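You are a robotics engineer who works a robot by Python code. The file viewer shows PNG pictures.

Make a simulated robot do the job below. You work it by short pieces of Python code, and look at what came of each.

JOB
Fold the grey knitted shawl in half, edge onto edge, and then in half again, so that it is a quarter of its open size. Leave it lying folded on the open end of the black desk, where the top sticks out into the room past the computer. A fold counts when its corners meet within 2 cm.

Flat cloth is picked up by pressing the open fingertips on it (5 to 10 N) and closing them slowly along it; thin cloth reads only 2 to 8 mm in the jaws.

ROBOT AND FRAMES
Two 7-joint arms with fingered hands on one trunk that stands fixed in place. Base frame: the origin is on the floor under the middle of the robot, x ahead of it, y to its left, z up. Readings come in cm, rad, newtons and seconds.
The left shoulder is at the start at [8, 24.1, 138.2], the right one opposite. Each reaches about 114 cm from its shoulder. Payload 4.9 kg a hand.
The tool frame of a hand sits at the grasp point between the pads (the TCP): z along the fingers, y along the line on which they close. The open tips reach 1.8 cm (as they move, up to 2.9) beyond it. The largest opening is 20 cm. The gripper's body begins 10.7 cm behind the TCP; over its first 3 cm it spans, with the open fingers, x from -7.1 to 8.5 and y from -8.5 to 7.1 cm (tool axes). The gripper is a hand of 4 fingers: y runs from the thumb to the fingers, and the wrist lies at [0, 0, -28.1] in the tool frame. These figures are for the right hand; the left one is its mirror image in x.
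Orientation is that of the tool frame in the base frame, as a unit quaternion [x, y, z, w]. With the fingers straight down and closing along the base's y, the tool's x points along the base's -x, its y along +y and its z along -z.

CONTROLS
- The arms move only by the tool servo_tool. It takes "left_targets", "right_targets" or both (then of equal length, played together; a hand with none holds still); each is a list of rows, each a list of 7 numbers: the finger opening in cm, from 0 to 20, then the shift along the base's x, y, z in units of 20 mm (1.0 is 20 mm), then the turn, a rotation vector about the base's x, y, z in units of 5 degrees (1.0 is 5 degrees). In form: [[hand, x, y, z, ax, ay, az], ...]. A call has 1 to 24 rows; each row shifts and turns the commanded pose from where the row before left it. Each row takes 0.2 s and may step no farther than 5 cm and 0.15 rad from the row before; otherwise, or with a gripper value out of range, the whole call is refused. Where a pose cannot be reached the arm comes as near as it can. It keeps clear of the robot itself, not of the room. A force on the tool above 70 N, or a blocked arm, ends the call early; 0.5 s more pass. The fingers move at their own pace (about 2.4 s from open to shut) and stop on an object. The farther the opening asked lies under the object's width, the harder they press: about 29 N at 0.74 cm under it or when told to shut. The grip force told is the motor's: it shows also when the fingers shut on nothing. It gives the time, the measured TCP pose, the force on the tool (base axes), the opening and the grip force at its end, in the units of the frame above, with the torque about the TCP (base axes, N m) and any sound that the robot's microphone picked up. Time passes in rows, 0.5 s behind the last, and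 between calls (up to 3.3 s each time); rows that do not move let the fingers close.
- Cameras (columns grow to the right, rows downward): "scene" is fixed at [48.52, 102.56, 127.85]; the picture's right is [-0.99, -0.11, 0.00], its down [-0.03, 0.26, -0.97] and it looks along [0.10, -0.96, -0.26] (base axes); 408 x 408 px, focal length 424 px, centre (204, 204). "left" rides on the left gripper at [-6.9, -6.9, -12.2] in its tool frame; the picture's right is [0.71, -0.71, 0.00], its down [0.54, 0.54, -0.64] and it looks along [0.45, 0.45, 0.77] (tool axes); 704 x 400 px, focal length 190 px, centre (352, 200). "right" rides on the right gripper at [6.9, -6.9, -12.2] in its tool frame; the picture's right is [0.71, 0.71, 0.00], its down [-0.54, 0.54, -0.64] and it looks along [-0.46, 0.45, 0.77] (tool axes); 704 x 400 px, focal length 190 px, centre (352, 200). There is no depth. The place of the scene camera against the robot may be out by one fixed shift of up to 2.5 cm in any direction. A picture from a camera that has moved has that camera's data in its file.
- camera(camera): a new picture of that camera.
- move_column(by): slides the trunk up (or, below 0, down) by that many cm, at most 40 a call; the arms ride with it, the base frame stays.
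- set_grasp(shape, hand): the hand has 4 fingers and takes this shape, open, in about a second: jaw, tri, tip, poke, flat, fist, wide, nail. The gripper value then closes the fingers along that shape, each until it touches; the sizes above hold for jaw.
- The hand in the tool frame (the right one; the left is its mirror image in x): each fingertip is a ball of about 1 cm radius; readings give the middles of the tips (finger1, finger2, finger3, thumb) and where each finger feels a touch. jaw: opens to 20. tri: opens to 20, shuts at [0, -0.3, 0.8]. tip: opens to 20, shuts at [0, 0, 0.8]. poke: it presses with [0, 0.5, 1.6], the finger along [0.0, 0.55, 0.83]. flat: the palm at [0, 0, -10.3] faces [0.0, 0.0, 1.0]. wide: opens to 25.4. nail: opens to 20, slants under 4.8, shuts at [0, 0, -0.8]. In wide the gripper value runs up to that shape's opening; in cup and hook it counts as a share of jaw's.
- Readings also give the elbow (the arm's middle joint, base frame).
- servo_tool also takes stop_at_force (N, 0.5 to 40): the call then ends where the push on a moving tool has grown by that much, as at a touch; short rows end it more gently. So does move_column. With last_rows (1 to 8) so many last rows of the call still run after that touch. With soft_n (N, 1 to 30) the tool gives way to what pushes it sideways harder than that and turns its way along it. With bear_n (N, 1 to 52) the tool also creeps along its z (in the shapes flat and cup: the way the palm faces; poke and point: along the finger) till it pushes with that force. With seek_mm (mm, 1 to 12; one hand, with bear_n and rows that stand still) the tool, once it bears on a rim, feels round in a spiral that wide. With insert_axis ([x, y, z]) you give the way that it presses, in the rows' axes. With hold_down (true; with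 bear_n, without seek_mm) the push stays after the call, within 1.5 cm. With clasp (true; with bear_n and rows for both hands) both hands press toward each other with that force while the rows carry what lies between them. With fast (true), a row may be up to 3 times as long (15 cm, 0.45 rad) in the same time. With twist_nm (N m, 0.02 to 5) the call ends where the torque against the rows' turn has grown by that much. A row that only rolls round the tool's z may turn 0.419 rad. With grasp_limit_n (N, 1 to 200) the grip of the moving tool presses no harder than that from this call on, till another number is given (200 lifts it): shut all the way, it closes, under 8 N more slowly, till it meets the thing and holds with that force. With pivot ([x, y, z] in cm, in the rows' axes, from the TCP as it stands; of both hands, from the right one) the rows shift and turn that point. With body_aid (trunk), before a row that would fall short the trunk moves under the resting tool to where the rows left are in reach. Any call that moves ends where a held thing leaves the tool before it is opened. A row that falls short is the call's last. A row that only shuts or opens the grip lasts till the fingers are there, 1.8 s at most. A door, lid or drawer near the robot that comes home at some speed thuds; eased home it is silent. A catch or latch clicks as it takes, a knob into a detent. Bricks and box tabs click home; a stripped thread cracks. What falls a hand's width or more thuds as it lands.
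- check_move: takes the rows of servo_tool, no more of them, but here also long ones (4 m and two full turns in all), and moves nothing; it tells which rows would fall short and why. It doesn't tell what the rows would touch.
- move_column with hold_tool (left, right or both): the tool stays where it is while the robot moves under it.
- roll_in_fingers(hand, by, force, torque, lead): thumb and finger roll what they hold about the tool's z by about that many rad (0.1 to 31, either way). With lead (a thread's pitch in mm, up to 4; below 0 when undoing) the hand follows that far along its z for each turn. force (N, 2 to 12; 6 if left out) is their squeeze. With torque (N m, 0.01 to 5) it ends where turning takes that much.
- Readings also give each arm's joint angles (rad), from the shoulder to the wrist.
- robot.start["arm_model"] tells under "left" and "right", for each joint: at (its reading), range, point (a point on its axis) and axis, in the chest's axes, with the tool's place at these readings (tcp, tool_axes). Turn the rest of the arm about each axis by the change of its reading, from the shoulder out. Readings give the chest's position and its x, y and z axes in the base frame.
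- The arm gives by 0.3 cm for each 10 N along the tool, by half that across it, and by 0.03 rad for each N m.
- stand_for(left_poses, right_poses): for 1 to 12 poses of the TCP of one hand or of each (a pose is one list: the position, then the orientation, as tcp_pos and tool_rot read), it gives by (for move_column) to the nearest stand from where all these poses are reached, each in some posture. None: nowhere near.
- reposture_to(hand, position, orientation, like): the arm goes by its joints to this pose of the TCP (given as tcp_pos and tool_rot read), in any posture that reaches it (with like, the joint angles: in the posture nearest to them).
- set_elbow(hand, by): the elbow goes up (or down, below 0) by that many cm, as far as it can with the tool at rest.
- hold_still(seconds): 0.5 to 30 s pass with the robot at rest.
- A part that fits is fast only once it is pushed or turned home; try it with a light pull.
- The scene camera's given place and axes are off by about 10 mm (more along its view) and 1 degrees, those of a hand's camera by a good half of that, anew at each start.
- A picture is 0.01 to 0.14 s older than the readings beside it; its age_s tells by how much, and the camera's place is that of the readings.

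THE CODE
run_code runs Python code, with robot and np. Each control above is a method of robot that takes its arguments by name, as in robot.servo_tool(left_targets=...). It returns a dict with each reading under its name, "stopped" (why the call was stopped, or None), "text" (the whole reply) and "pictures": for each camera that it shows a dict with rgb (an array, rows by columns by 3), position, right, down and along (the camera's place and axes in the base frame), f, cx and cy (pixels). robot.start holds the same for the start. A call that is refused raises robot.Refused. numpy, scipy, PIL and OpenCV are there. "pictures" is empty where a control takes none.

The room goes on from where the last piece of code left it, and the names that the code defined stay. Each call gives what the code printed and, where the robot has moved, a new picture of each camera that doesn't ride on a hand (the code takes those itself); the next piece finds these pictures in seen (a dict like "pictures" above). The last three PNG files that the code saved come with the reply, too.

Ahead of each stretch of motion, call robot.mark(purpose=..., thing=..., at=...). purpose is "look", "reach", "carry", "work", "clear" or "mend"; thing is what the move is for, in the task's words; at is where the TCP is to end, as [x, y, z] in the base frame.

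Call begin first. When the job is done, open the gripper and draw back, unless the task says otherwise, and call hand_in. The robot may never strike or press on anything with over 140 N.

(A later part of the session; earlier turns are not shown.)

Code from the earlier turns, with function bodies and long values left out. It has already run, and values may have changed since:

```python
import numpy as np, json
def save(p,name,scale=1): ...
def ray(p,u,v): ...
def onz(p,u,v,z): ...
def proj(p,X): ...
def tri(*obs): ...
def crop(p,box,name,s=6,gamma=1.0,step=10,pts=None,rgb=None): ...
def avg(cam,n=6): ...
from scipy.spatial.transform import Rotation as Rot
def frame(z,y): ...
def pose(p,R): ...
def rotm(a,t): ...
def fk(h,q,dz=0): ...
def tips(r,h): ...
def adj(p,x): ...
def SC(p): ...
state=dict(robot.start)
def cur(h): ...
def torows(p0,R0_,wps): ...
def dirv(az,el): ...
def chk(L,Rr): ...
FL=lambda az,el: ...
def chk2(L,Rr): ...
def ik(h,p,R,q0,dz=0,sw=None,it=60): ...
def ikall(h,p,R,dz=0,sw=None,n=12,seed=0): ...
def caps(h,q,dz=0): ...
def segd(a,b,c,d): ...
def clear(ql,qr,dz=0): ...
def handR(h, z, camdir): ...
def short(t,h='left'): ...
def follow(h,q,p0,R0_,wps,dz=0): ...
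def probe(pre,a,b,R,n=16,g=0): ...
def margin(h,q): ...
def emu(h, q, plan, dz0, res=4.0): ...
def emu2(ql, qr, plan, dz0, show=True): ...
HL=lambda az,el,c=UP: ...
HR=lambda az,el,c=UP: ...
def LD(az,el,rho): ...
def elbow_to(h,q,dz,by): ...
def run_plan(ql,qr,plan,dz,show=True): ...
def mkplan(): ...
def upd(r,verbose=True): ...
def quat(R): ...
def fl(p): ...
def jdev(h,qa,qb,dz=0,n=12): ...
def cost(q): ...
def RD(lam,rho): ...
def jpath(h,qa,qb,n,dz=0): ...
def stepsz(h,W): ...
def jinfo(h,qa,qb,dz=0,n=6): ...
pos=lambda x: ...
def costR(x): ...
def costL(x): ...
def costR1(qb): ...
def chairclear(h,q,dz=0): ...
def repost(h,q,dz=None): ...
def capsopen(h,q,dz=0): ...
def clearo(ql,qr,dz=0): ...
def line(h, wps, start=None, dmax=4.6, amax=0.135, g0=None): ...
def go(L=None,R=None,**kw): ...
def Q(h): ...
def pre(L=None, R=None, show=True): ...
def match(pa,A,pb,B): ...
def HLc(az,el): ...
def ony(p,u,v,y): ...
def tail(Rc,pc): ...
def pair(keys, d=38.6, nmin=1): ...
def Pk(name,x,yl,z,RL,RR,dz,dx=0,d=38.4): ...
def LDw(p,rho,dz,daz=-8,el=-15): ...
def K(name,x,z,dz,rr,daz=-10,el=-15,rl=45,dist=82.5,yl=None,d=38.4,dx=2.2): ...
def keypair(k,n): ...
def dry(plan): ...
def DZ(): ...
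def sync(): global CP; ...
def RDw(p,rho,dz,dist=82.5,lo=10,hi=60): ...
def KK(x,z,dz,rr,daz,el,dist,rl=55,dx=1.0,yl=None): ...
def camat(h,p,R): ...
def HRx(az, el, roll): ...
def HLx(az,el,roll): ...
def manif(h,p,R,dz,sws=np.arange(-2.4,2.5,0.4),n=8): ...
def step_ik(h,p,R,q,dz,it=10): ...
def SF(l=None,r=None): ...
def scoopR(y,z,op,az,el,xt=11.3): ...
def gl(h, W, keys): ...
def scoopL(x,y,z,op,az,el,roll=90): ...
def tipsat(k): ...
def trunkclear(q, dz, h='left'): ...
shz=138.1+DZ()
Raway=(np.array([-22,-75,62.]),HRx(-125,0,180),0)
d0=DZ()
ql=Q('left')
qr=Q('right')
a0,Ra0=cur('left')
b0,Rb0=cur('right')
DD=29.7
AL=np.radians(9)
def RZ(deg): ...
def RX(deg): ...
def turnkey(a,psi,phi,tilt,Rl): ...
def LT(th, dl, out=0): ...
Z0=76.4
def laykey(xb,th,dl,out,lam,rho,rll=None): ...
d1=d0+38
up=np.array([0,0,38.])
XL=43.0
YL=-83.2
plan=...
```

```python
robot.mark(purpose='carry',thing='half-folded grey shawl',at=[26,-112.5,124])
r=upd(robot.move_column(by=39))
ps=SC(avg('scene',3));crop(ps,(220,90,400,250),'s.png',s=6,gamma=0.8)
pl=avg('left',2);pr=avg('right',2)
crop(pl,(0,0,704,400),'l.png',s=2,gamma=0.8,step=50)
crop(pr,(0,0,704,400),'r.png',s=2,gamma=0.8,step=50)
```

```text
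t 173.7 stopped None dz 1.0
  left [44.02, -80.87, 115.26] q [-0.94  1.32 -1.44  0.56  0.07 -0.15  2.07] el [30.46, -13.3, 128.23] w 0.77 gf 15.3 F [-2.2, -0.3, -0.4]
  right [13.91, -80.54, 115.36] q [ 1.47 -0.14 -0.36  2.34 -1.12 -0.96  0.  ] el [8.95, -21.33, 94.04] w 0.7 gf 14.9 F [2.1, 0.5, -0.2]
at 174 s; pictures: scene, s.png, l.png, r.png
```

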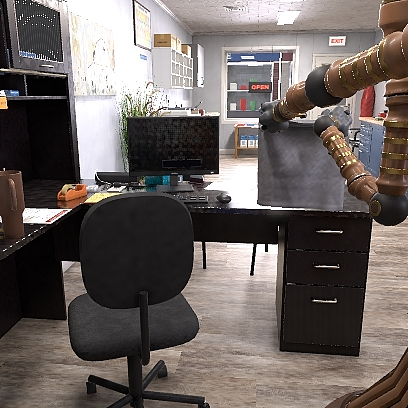

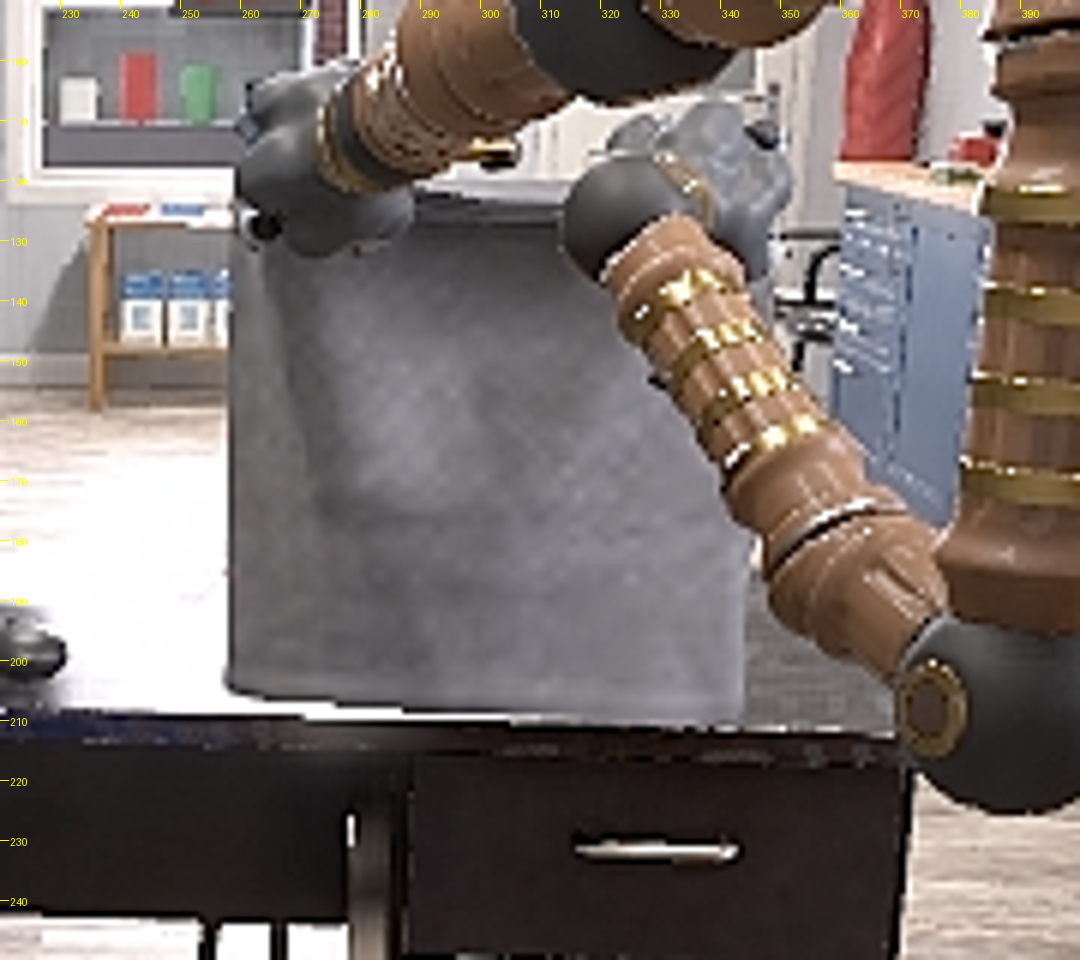

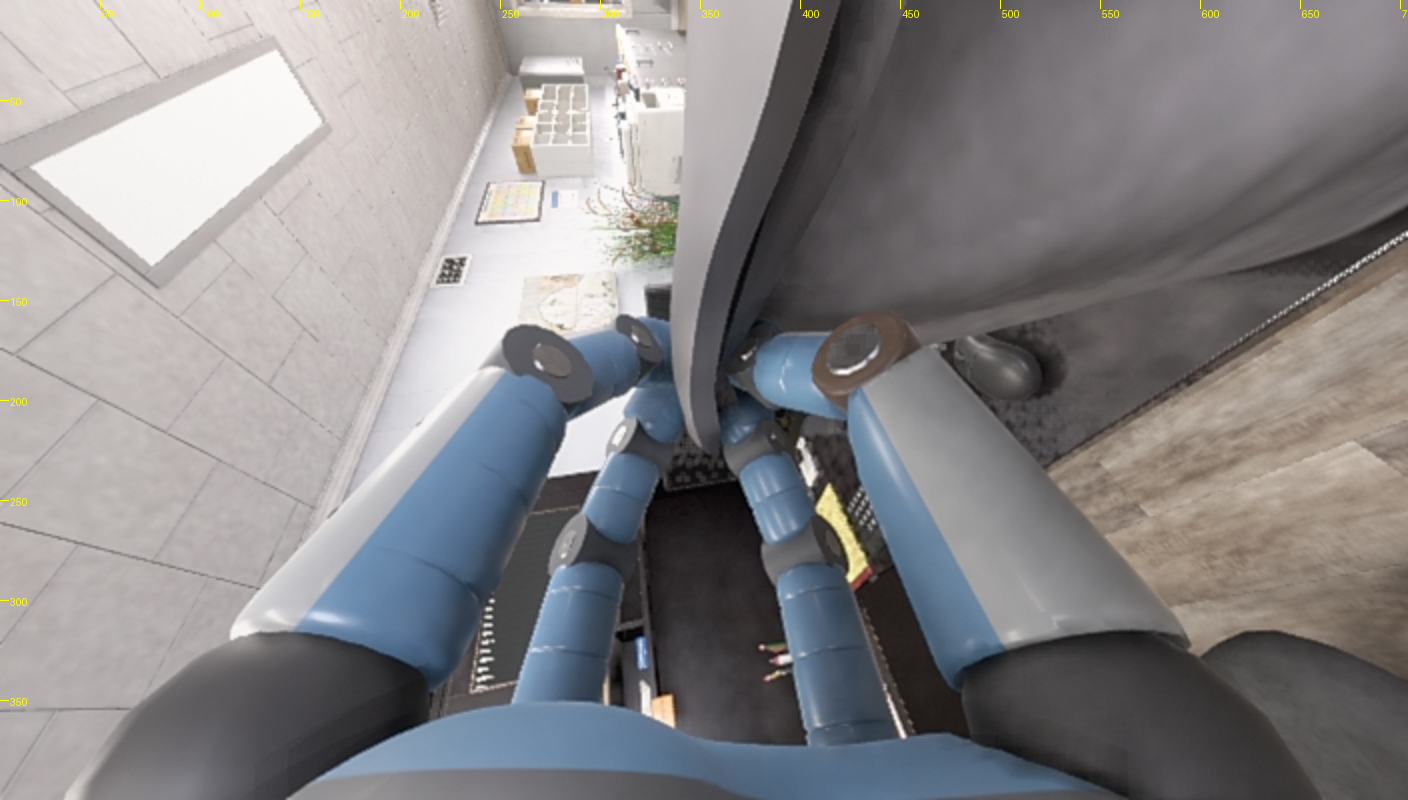

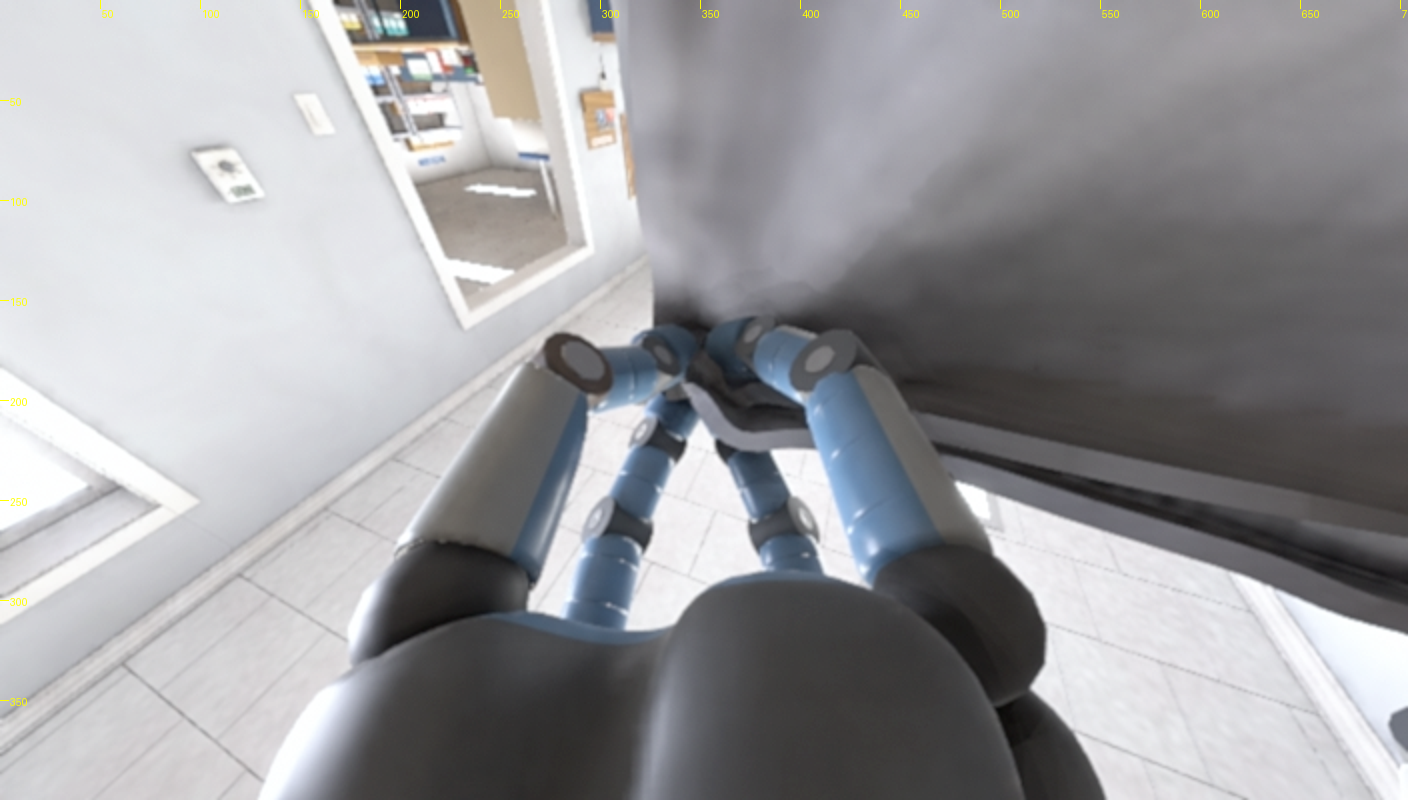

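```python
sync();d0=DZ();a0,Ra0=cur('left');b0,Rb0=cur('right')
def tk(a,psi,phi,tilt,Rl,n,Rr=None):
    p,_,b,R=turnkey(a,psi,phi,tilt,Rl);return (p,b-p,Rl,R if Rr is None else Rr,n)
keys=[tk([42.5,-80.9,119.5],7,10,1,HLx(-77,-14,90),3),tk([39,-81.2,121.5],25,28,3,HLx(-79,-18,90),5),tk([33,-82,122],57,55,4,HLx(-83,-21,90),7),tk([26,-83.2,122],90,85,6,HLx(-88,-22,90),8,RD(16,2))]
L,R=pair(keys,d=29.0)
print(stepsz('left',L),stepsz('right',R),R[-1][0]);a,b=pre(L,R)
```

```text
[1.81 0.02] [2.24 0.1 ] [  26.   -112.04  125.03]
left 23 [-1.03  1.65 -1.99  0.78  1.05 -0.25  1.73] e0.05 (0.51, 2) [ 28. -17. 141.]
right 23 [ 1.54  1.4  -0.47  0.79  0.46 -1.82 -1.96] e0.01 (0.14, 4) [ 12. -69. 134.]
clear (np.float64(-0.0), 'cam', 'up') | every row is in reach
at 177 s; pictures: scene
```

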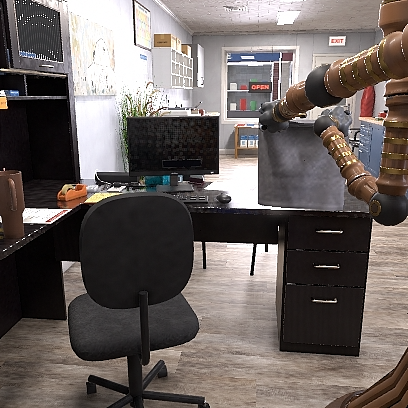

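```python
def rest(ql,qr,d,el,show=True,roll=85):
    global XL,YL
    XL=43.0;YL=-83.2
    def lk(xb,th,az,e,ro,lam,rho):
        a,_,b,Rr=laykey(xb,th,0,0,lam,rho);return (a,HLx(az,e,ro),b,Rr)
    plan=[('elbow',0,16),
     ('m1',[13,-83.2,121],HLx(-100,el,roll),[13,-112,125.2],RD(20,-8),d),
     ('m2',[1,-83.2,119],HLx(-108,el,roll),[1,-112,123.6],RD(22,-15),d),
     ('l1',*lk(2,88,-107,el,roll,22,-15),d),
     ('l2',*lk(8,78,-103,el,roll-10,24,-18),d),
     ('l3',*lk(12,73,-97,el,roll-18,26,-20),d),
     ('cc',*lk(12,73,-97,el,roll-18,26,-20),d-24),
     ('l4',*lk(21,62,-91,-17,50,29,-15),d-24),
     ('cc',*lk(21,62,-91,-17,50,29,-15),d-39),
     ('l5',*lk(28,38,-86,-11,30,32,-10),d-39),
     ('l6',*lk(28,18,-80,-8,15,32,-10),d-39)]
    return run_plan(ql,qr,plan,d,show)
for el,ro in ((-16,80),(-20,70)):
    keys=[tk([42.5,-80.9,119.5],7,10,1,HLx(-77,-12,90),3),tk([39.5,-81.2,121],25,28,3,HLx(-79,-14,88),5),tk([35,-82,121.5],55,54,4,HLx(-83,-15,(88+ro)/2),7),tk([30,-83.2,121.5],85,85,6,HLx(-87,el,ro),8,RD(15,3))]
    L,R=pair(keys,d=29.0)
    print(stepsz('left',L),stepsz('right',R),R[-1][0]);a,b=pre(L,R)
    rest(a,b,d0,el,roll=ro)
```

```text
[1.86 0.01] [2.28 0.11] [  27.49 -111.93  124.53]
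left 23 [-0.96  1.52 -1.74  0.76  0.66 -0.23  2.  ] e0.04 (0.58, 4) [ 31. -15. 135.]
right 23 [ 1.51  1.41 -0.46  0.75  0.47 -1.81 -1.96] e0.01 (0.14, 4) [ 13. -69. 135.]
clear (np.float64(2.5), 'cam', 'up') | every row is in reach
elbow [-1.   1.5 -1.7  0.8  0.7 -0.2  2. ] [ 31. -15. 135.] [ 1.7  1.9 -2.   0.8  2.  -1.3 -1.8] [  7. -68. 151.]
m1      L [-1.   1.5 -1.8  0.9  0.7 -0.2  2. ] e0.0 (0.64, 2) [ 27. -17. 136.] | R [ 1.8  2.1 -2.3  1.   2.1 -1.1 -1.8] e0.0 (0.03, 1) [  1. -65. 158.] 5.0 ('fo', 'sh')
m2      L [-1.2  1.5 -1.8  0.8  0.7 -0.1  2. ] e0.0 (0.65, 2) [ 22. -19. 135.] | R [ 1.8  2.1 -2.5  1.   2.2 -1.  -1.9] e1.4 (0.03, 1) [  0. -63. 160.] 0.1 ('fo', 'sh')
l1      L [-1.1  1.5 -1.8  0.8  0.7 -0.1  2. ] e0.0 (0.68, 2) [ 23. -18. 134.] | R [ 1.8  2.1 -2.5  1.1  2.2 -0.9 -1.9] e0.0 (0.03, 3) [  0. -64. 159.] 1.7 ('fo', 'sh')
l2      L [-1.1  1.4 -1.9  0.7  0.8  0.   2.1] e0.0 (0.63, 4) [ 25. -17. 130.] | R [ 1.7  2.  -2.5  1.1  2.  -1.  -1.6] e0.0 (0.03, 3) [  7. -66. 155.] 3.3 ('fo', 'sh')
l3      L [-1.1  1.3 -1.8  0.5  0.8  0.1  2.1] e0.0 (0.48, 4) [ 23. -17. 126.] | R [ 1.6  1.9 -2.5  1.   1.8 -1.  -1.5] e0.0 (0.03, 3) [ 12. -68. 151.] 7.2 ('up', 'sh')
cc      L [-1.   1.7 -1.9  0.9  1.2 -0.2  2. ] e0.0 (0.46, 2) [ 30. -16. 119.] | R [ 1.6  2.1 -2.4  0.9  2.  -1.3 -1.8] e0.0 (0.03, 2) [ 11. -64. 136.] 7.3 ('fo', 'up')
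l4      L [-1.   1.6 -2.   0.7  1.4 -0.   2. ] e0.0 (0.51, 2) [ 30. -16. 113.] | R [ 1.5  2.  -2.4  0.9  1.9 -1.1 -1.5] e0.0 (0.06, 2) [ 16. -66. 131.] 8.4 ('fo', 'sh')
cc      L [-1.   1.7 -1.9  0.7  1.7 -0.2  1.7] e0.0 (0.43, 2) [ 31. -15. 106.] | R [ 1.4  2.1 -2.3  0.6  2.  -1.3 -1.8] e0.0 (0.08, 2) [ 18. -64. 119.] 6.9 ('cam', 'fo')
l5      L [-1.   1.5 -1.7  0.5  1.7 -0.1  1.8] e0.0 (0.46, 2) [ 31. -15.  96.] | R [ 1.3  2.  -2.4  0.7  1.9 -1.2 -1.5] e0.0 (0.1, 2) [ 22. -65. 114.] 7.9 ('cam', 'fo')
l6      L [-1.   1.5 -2.1  0.4  2.2  0.1  1.9] e0.1 (0.38, 4) [ 28. -17.  94.] | R [ 1.2  1.9 -2.4  0.6  1.9 -1.1 -1.5] e0.0 (0.17, 3) [ 26. -65. 109.] 8.0 ('up', 'sh')
[1.86 0.02] [2.28 0.11] [  27.49 -111.93  124.53]
left 23 [-0.98  1.56 -1.81  0.73  1.   -0.25  1.92] e0.05 (0.58, 4) [ 30. -16. 137.]
right 23 [ 1.51  1.41 -0.46  0.75  0.47 -1.81 -1.96] e0.01 (0.14, 4) [ 13. -69. 135.]
clear (np.float64(1.5), 'cam', 'up') | left hand would fall short: row 23 (row 23: the arm would meet the other arm; short by 0.4 cm and 0.017 rad; another posture of the arm reaches the last pose; with body_aid the robot looks for a place from which the rows are in reach)
elbow [-1.   1.6 -1.8  0.7  1.  -0.3  1.9] [ 30. -16. 137.] [ 1.7  1.9 -2.   0.8  2.  -1.3 -1.8] [  7. -68. 151.]
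m1      L [-1.1  1.6 -1.8  0.9  1.  -0.2  1.9] e0.0 (0.59, 2) [ 27. -17. 138.] | R [ 1.8  2.1 -2.3  1.   2.1 -1.1 -1.8] e0.0 (0.03, 1) [  1. -65. 158.] 4.0 ('fo', 'sh')
m2      L [-1.2  1.6 -1.9  0.8  1.2 -0.1  1.8] e0.1 (0.58, 2) [ 21. -19. 138.] | R [ 1.8  2.1 -2.5  1.   2.2 -1.  -1.9] e1.4 (0.03, 1) [  0. -63. 160.] -1.4 ('fo', 'sh')
l1      L [-1.2  1.6 -1.9  0.8  1.1 -0.1  1.8] e0.0 (0.61, 2) [ 22. -19. 137.] | R [ 1.8  2.1 -2.5  1.1  2.2 -0.9 -1.9] e0.0 (0.03, 3) [  0. -64. 159.] -0.0 ('fo', 'sh')
l2      L [-1.2  1.6 -2.4  0.6  1.4  0.1  2.1] e0.0 (0.21, 3) [ 22. -19. 136.] | R [ 1.7  2.  -2.5  1.1  2.  -1.  -1.6] e0.0 (0.03, 3) [  7. -66. 155.] 1.4 ('fo', 'sh')
l3      L [-1.2  1.5 -2.3  0.5  1.4  0.1  2.2] e0.0 (0.23, 3) [ 22. -19. 131.] | R [ 1.6  1.9 -2.5  1.   1.8 -1.  -1.5] e0.0 (0.03, 3) [ 12. -68. 151.] 2.8 ('up', 'sh')
cc      L [-1.   1.7 -1.8  0.8  1.5 -0.3  1.8] e0.0 (0.37, 3) [ 29. -16. 119.] | R [ 1.6  2.1 -2.4  0.9  2.  -1.3 -1.8] e0.0 (0.03, 2) [ 11. -64. 136.] 4.4 ('up', 'sh')
l4      L [-1.   1.5 -1.9  0.7  1.4 -0.1  1.9] e0.0 (0.5, 2) [ 30. -16. 112.] | R [ 1.5  2.  -2.4  0.9  1.9 -1.1 -1.5] e0.0 (0.06, 2) [ 16. -66. 131.] 8.1 ('fo', 'sh')
cc      L [-1.   1.7 -1.8  0.7  1.6 -0.3  1.7] e0.0 (0.45, 2) [ 31. -15. 105.] | R [ 1.4  2.1 -2.3  0.6  2.  -1.3 -1.8] e0.0 (0.08, 2) [ 18. -64. 119.] 6.9 ('cam', 'fo')
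l5      L [-1.   1.5 -1.7  0.5  1.7 -0.1  1.8] e0.0 (0.49, 2) [ 31. -15.  96.] | R [ 1.3  2.  -2.4  0.7  1.9 -1.2 -1.5] e0.0 (0.1, 2) [ 22. -65. 114.] 7.9 ('cam', 'fo')
l6      L [-1.   1.5 -2.1  0.4  2.2  0.1  1.9] e0.1 (0.38, 4) [ 28. -17.  94.] | R [ 1.2  1.9 -2.4  0.6  1.9 -1.1 -1.5] e0.0 (0.17, 3) [ 26. -65. 109.] 8.0 ('up', 'sh')
at 177 s; pictures: scene
```

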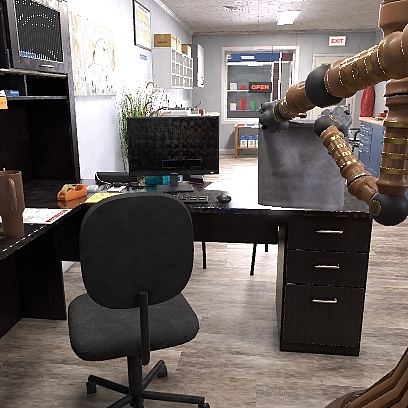

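```python
keys=[tk([42.5,-80.9,119.5],7,10,1,HLx(-77,-12,90),3),tk([39.5,-81.2,121],25,28,3,HLx(-79,-13,89),5),tk([35.5,-82,121],55,54,4,HLx(-83,-14,87),7),tk([31,-83.2,121],84,85,6,HLx(-87,-15,85),8,RD(15,3))]
L,R=pair(keys,d=29.0)
t=chk2(L,R);print(t)
if 'short' not in t:
    r=go(L,R)
    ps=SC(avg('scene',3));crop(ps,(220,50,400,250),'s.png',s=5,gamma=0.8)
    pl=avg('left',2);pr=avg('right',2)
    crop(pl,(0,0,704,400),'l.png',s=2,gamma=0.8,step=50)
    crop(pr,(0,0,704,400),'r.png',s=2,gamma=0.8,step=50)
```

```text
every row is in reach
t 182.2 stopped None dz 1.1
  left [30.96, -83.37, 121.33] q [-0.94  1.5  -1.73  0.77  0.51 -0.22  2.04] el [30.67, -14.12, 135.27] w 0.77 gf 14.7 F [-0.6, -5.0, 0.4]
  right [27.93, -111.95, 124.29] q [ 1.48  1.38 -0.38  0.77  0.38 -1.83 -1.98] el [13.45, -68.43, 134.47] w 0.7 gf 15.4 F [0.5, 5.2, -1.0]
   ["left joints allow a turn about the tool's z of: [6.283, -2.967]", "right joints allow a turn about the tool's z of: [0.524, -1.047]"]
at 183 s; pictures: scene, s.png, l.png, r.png
```

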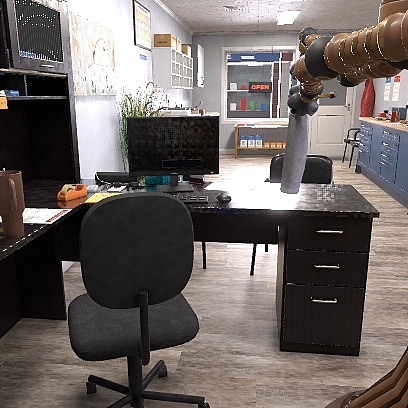

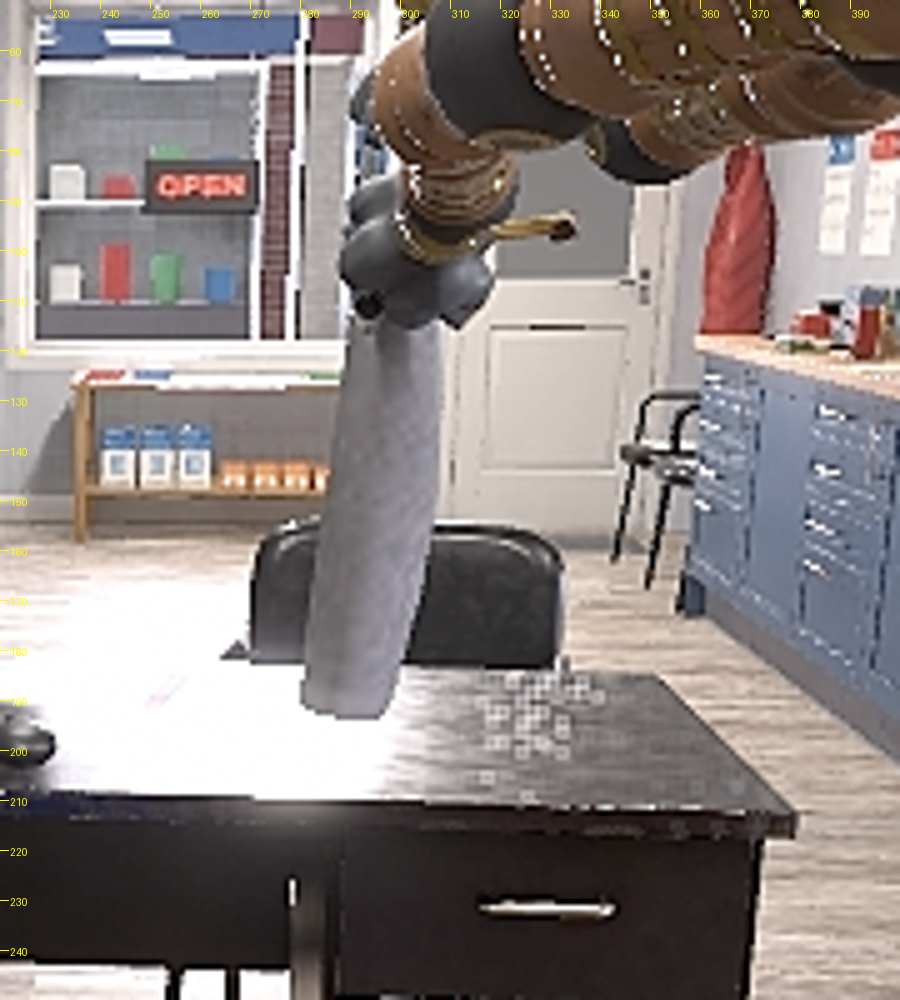

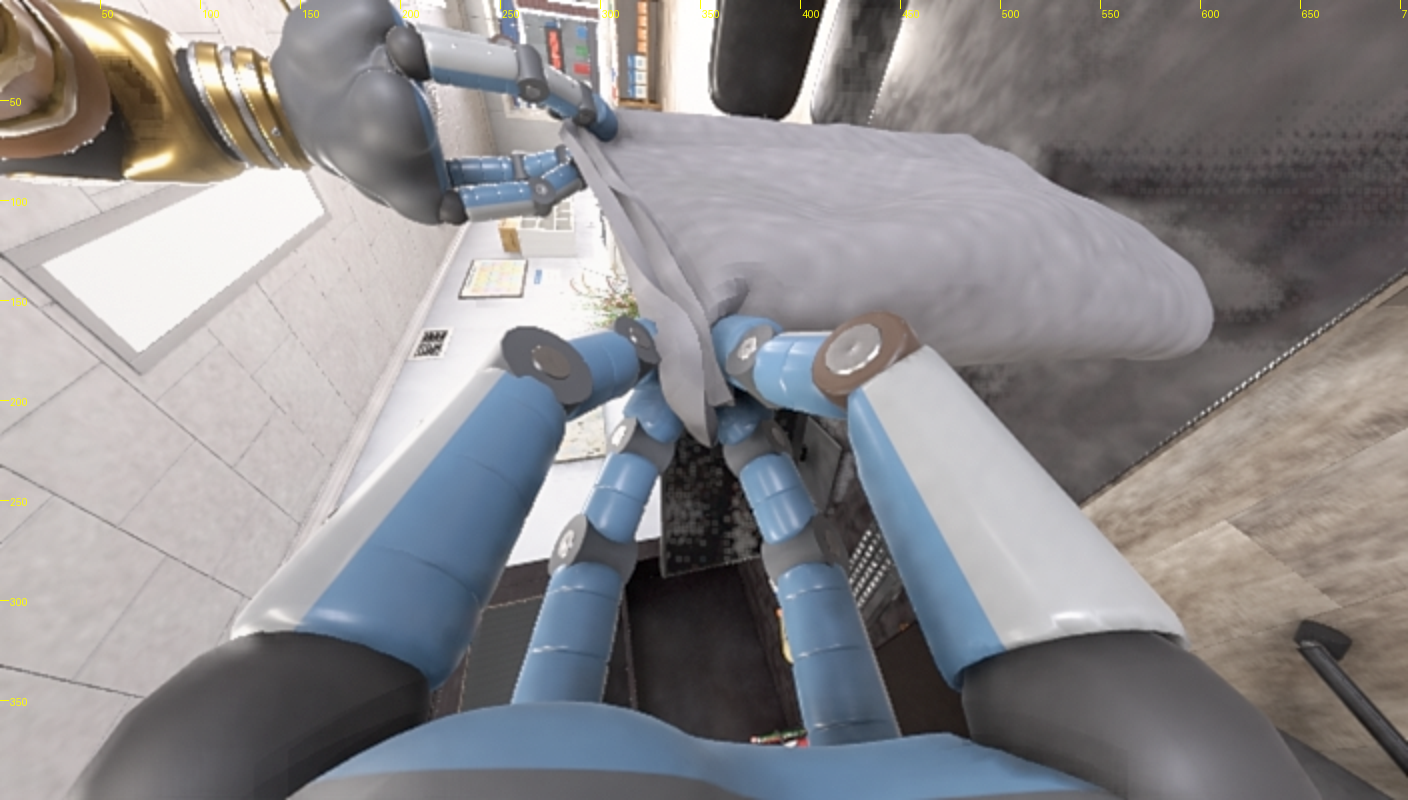

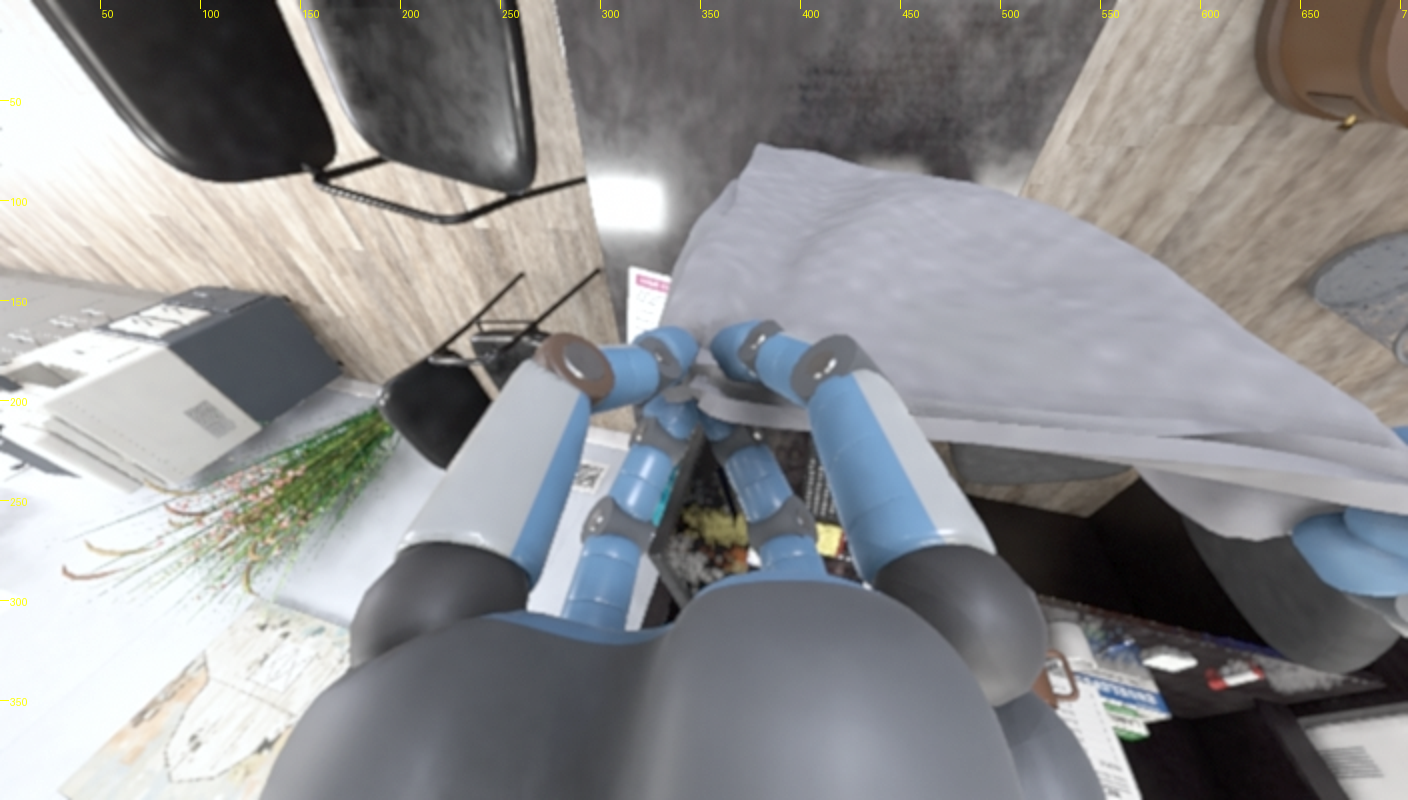

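```python
pl0=pl;crop(pl,(290,110,430,250),'l0.png',s=8,gamma=0.8,step=10)
r=upd(robot.set_elbow(hand='right',by=17))
pl=avg('left',3);crop(pl,(290,110,430,250),'l.png',s=8,gamma=0.8,step=10,pts=[proj(pl,t) for t in tips(state,'left')])
print(tips(state,'left'),pl['position'])
```

```text
t 188.4 stopped None dz 3.7
  left [30.99, -83.36, 121.35] q [-0.96  1.45 -1.68  0.74  0.45 -0.2   2.03] el [30.07, -14.45, 135.48] w 0.77 gf 15.2 F [0.5, -4.7, -0.2]
  right [27.96, -111.99, 124.33] q [ 1.68  1.52 -1.08  0.8   1.07 -1.63 -1.76] el [6.53, -69.01, 141.43] w 0.7 gf 15.2 F [0.0, 5.4, -1.1]
[[ 30.38 -84.43 122.38]
 [ 31.71 -84.41 122.18]
 [ 31.7  -83.88 120.12]
 [ 29.75 -84.09 120.03]] [ 20.72 -72.28 125.36]
at 188 s; pictures: scene, l0.png, l.png
```

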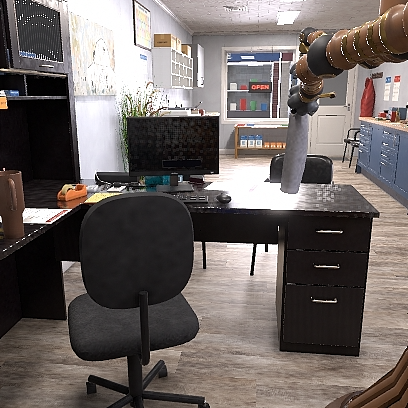

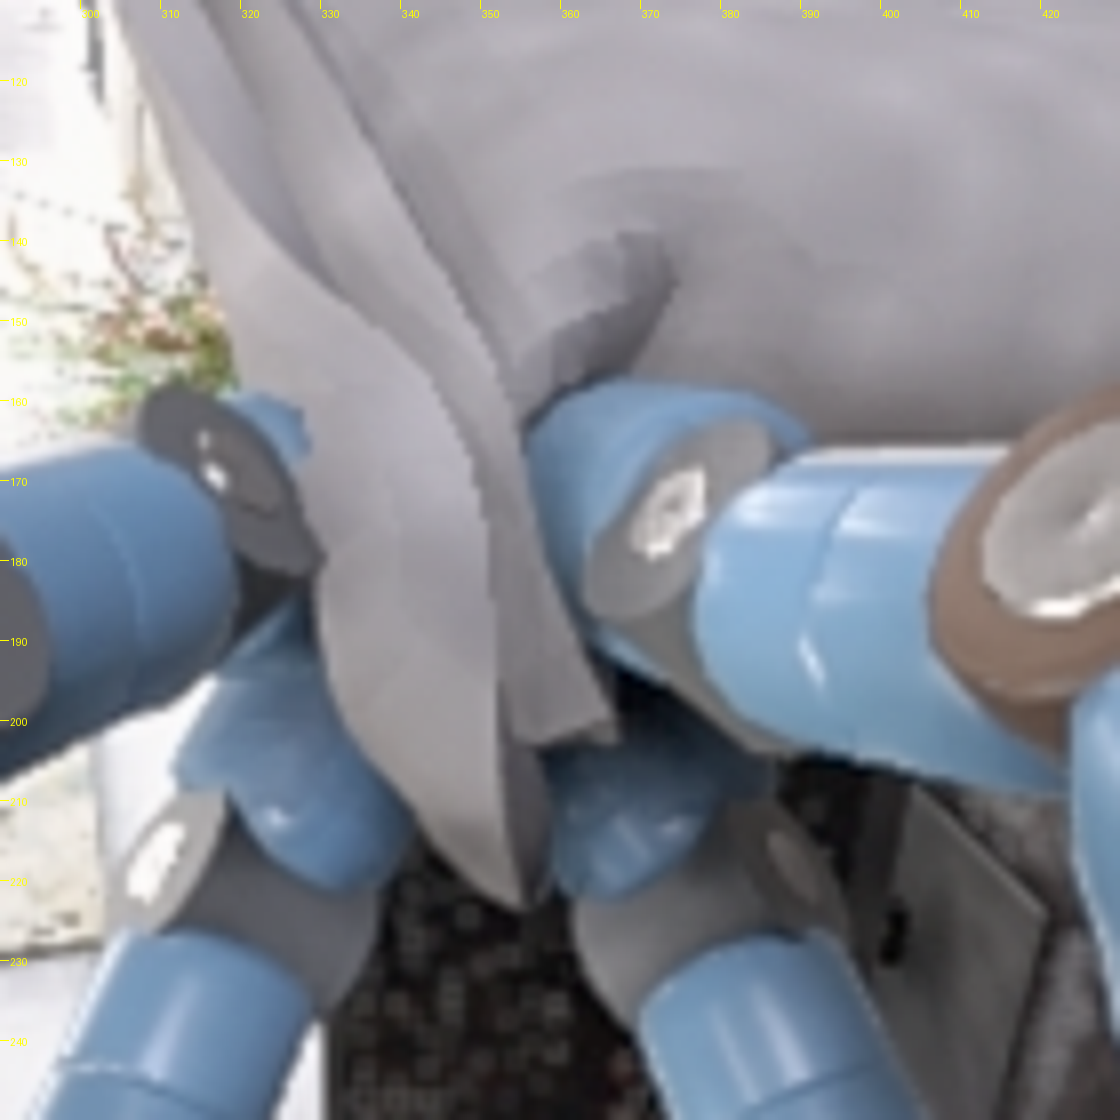

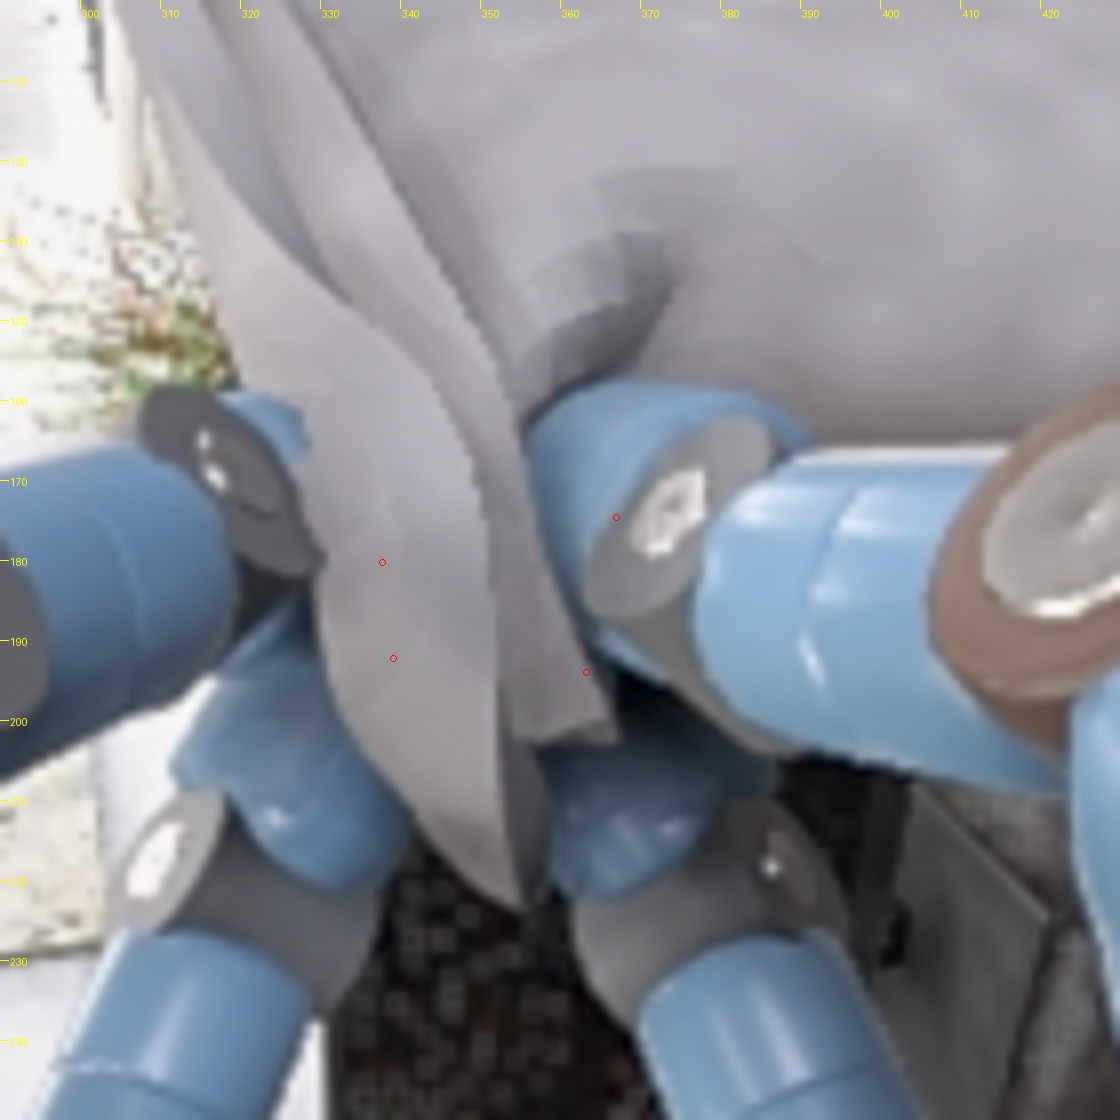

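```python
robot.mark(purpose='work',thing='corner of the grey shawl in the left hand',at=[31,-81.5,121.3])
p0,R0=cur('left')
r=go([(p0,R0,0)]*3,None,grasp_limit_n=4)
def lookL(n='l.png'):
    global pl,ps
    pl=avg('left',3);crop(pl,(290,110,430,250),n,s=7,gamma=0.8,step=10,pts=[proj(pl,t) for t in tips(state,'left')])
    ps=SC(avg('scene',3));crop(ps,(250,70,350,220),'s.png',s=6,gamma=0.8)
    print(state.get('left_mean force'),state.get('right_mean force'),state['left_fingertips'])
lookL()
```

```text
t 189.5 stopped None dz 3.7
  left [30.98, -83.33, 121.35] q [-0.95  1.44 -1.68  0.74  0.45 -0.2   2.03] el [30.38, -14.36, 135.75] w 0.76 gf 4.1 F [0.2, -3.8, -0.5]
  right [27.93, -112.01, 124.23] q [ 1.68  1.52 -1.08  0.8   1.06 -1.63 -1.76] el [6.53, -69.01, 141.43] w 0.7 gf 15.0 F [0.5, 2.3, -1.1]
   ["left joints allow a turn about the tool's z of: [6.283, -3.142]"]
[-0.3, -4.22, -0.51] [-0.08, 4.18, -1.29] [[-1.49, 0.35, 0.82], [-0.37, 1.32, 0.91], [1.28, -0.08, 0.9], [-0.03, -1.75, 0.86]]
at 189 s; pictures: scene, l.png, s.png
```

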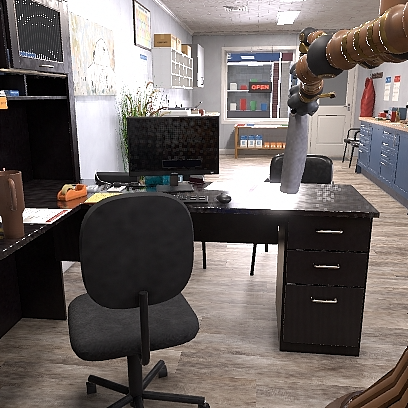

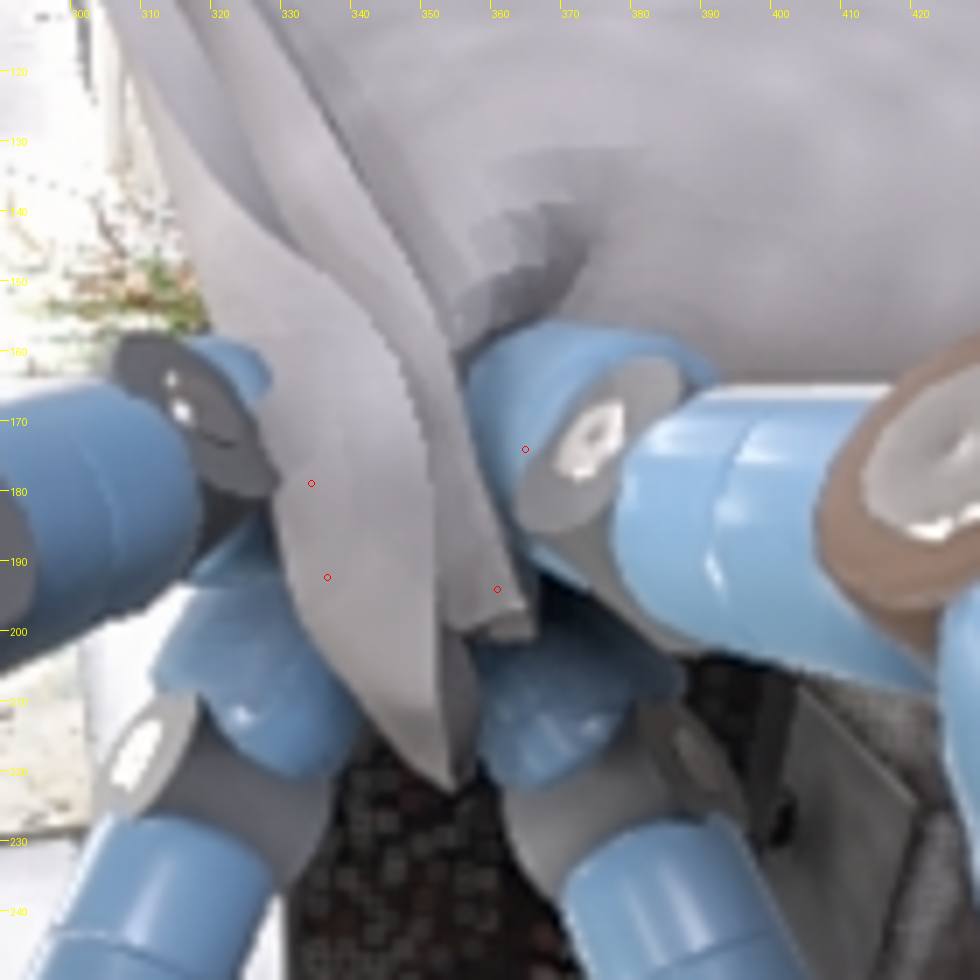

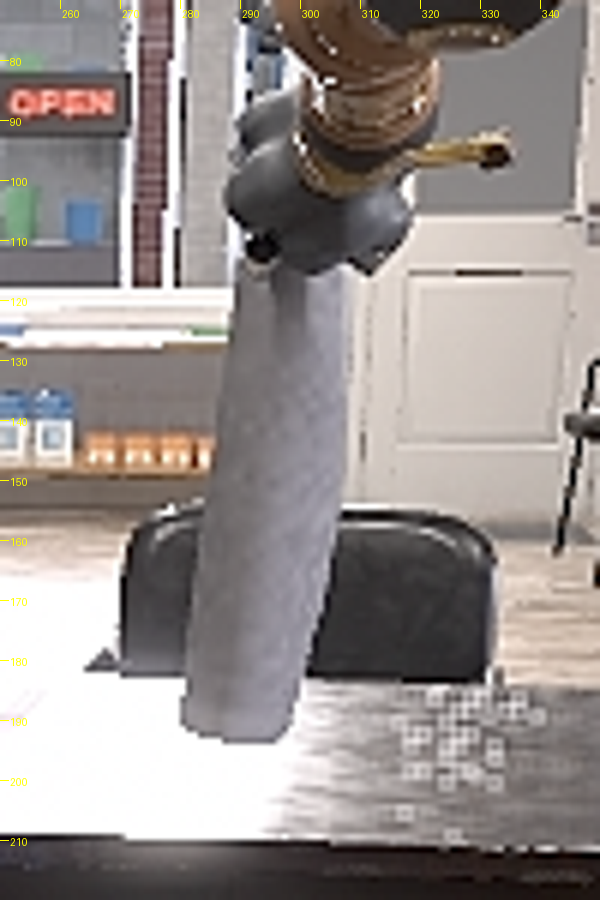

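```python
p0,R0=cur('left')
r=go([(p0+[0,0.27*min(i+1,3),0],R0,0) for i in range(5)],None,grasp_limit_n=3)
lookL()
```

```text
t 190.6 stopped None dz 3.7
  left [30.97, -82.49, 121.28] q [-0.92  1.43 -1.65  0.8   0.41 -0.24  2.03] el [31.22, -13.54, 135.35] w 0.64 gf 2.3 F [-0.6, -4.3, -1.8]
  right [27.93, -111.98, 124.24] q [ 1.69  1.52 -1.08  0.8   1.06 -1.63 -1.76] el [6.4, -68.95, 141.05] w 0.7 gf 15.3 F [0.4, 4.6, -1.2]
   ["left joints allow a turn about the tool's z of: [6.283, -3.142]"]
[-0.13, -4.02, -0.51] [0.25, 4.13, -0.89] [[-1.59, 0.31, 0.89], [-0.37, 1.32, 0.91], [1.38, -0.04, 1.02], [0.01, -1.8, 1.07]]
at 191 s; pictures: scene, l.png, s.png
```

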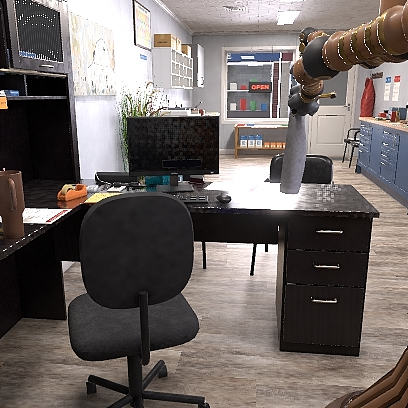

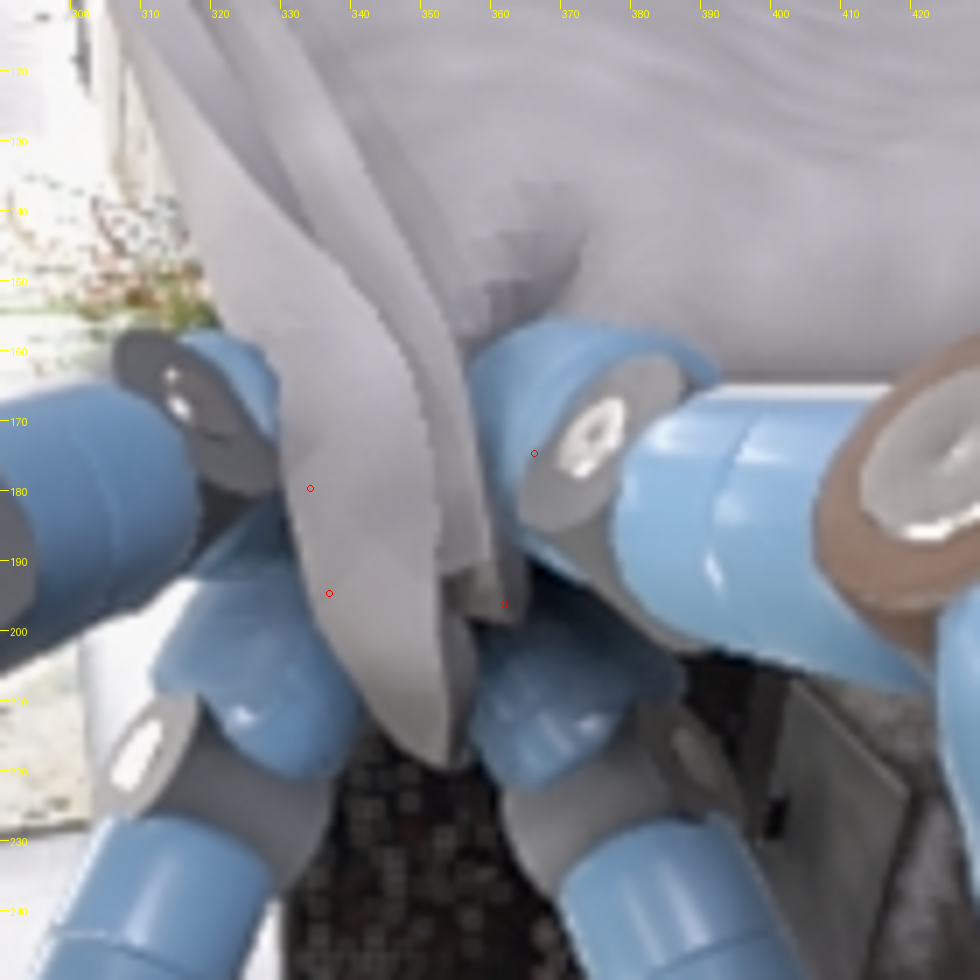

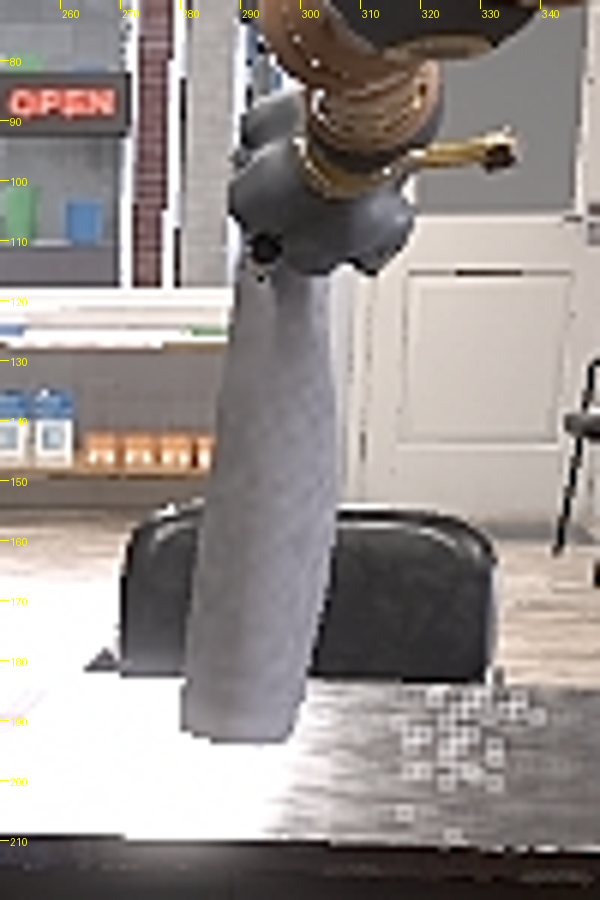

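```python
print(r['text'][:400])
pr=avg('right',3);crop(pr,(520,180,704,340),'r.png',s=6,gamma=0.8,step=20,pts=[proj(pr,t) for t in tips(state,'left')])
for nm,p_ in(('before',pl0),('now',pl)):
    print(nm,p_['position'].round(1))
for u,v in ((355,223),(353,219.5),(362,198),(358,191)):
    d=ray(pl,u,v) ;print((u,v),[ony(pl,u,v,y).round(1) for y in(-79,-80,-81,-82)])
```

```text
t: 190.6
left_tcp_pos: [30.97, -82.49, 121.28]
left_tool_rot: [0.707, 0.358, -0.242, 0.56]
left_ft_force: [-0.6, -4.3, -1.8]
left_mean force: [-0.13, -4.02, -0.51]
left_wrist_torque: [0.1, 0.0, 0.13]
left_gripper_width: 0.64
left_finger_force: 2.3
left_shape: jaw
left_fingertips: [[-1.59, 0.31, 0.89], [-0.37, 1.32, 0.91], [1.38, -0.04, 1.02], [0.01, -1.8, 1.07]]
left_joint angles: [-0.922, 1.433, 
before [ 20.8 -72.3 125.3]
now [ 20.7 -71.6 125.1]
(355, 223) [array([ 30.2, -79. , 122. ]), array([ 31.5, -80. , 121.5]), array([ 32.8, -81. , 121.1]), array([ 34. , -82. , 120.7])]
(353, 219.5) [array([ 29.8, -79. , 122.1]), array([ 31. , -80. , 121.7]), array([ 32.3, -81. , 121.3]), array([ 33.5, -82. , 120.9])]
(362, 198) [array([ 28. , -79. , 121.8]), array([ 29. , -80. , 121.4]), array([ 30. , -81. , 120.9]), array([ 30.9, -82. , 120.5])]
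(358, 191) [array([ 27.4, -79. , 122.1]), array([ 28.3, -80. , 121.7]), array([ 29.2, -81. , 121.3]), array([ 30.1, -82. , 120.9])]
at 193 s; pictures: r.png
```

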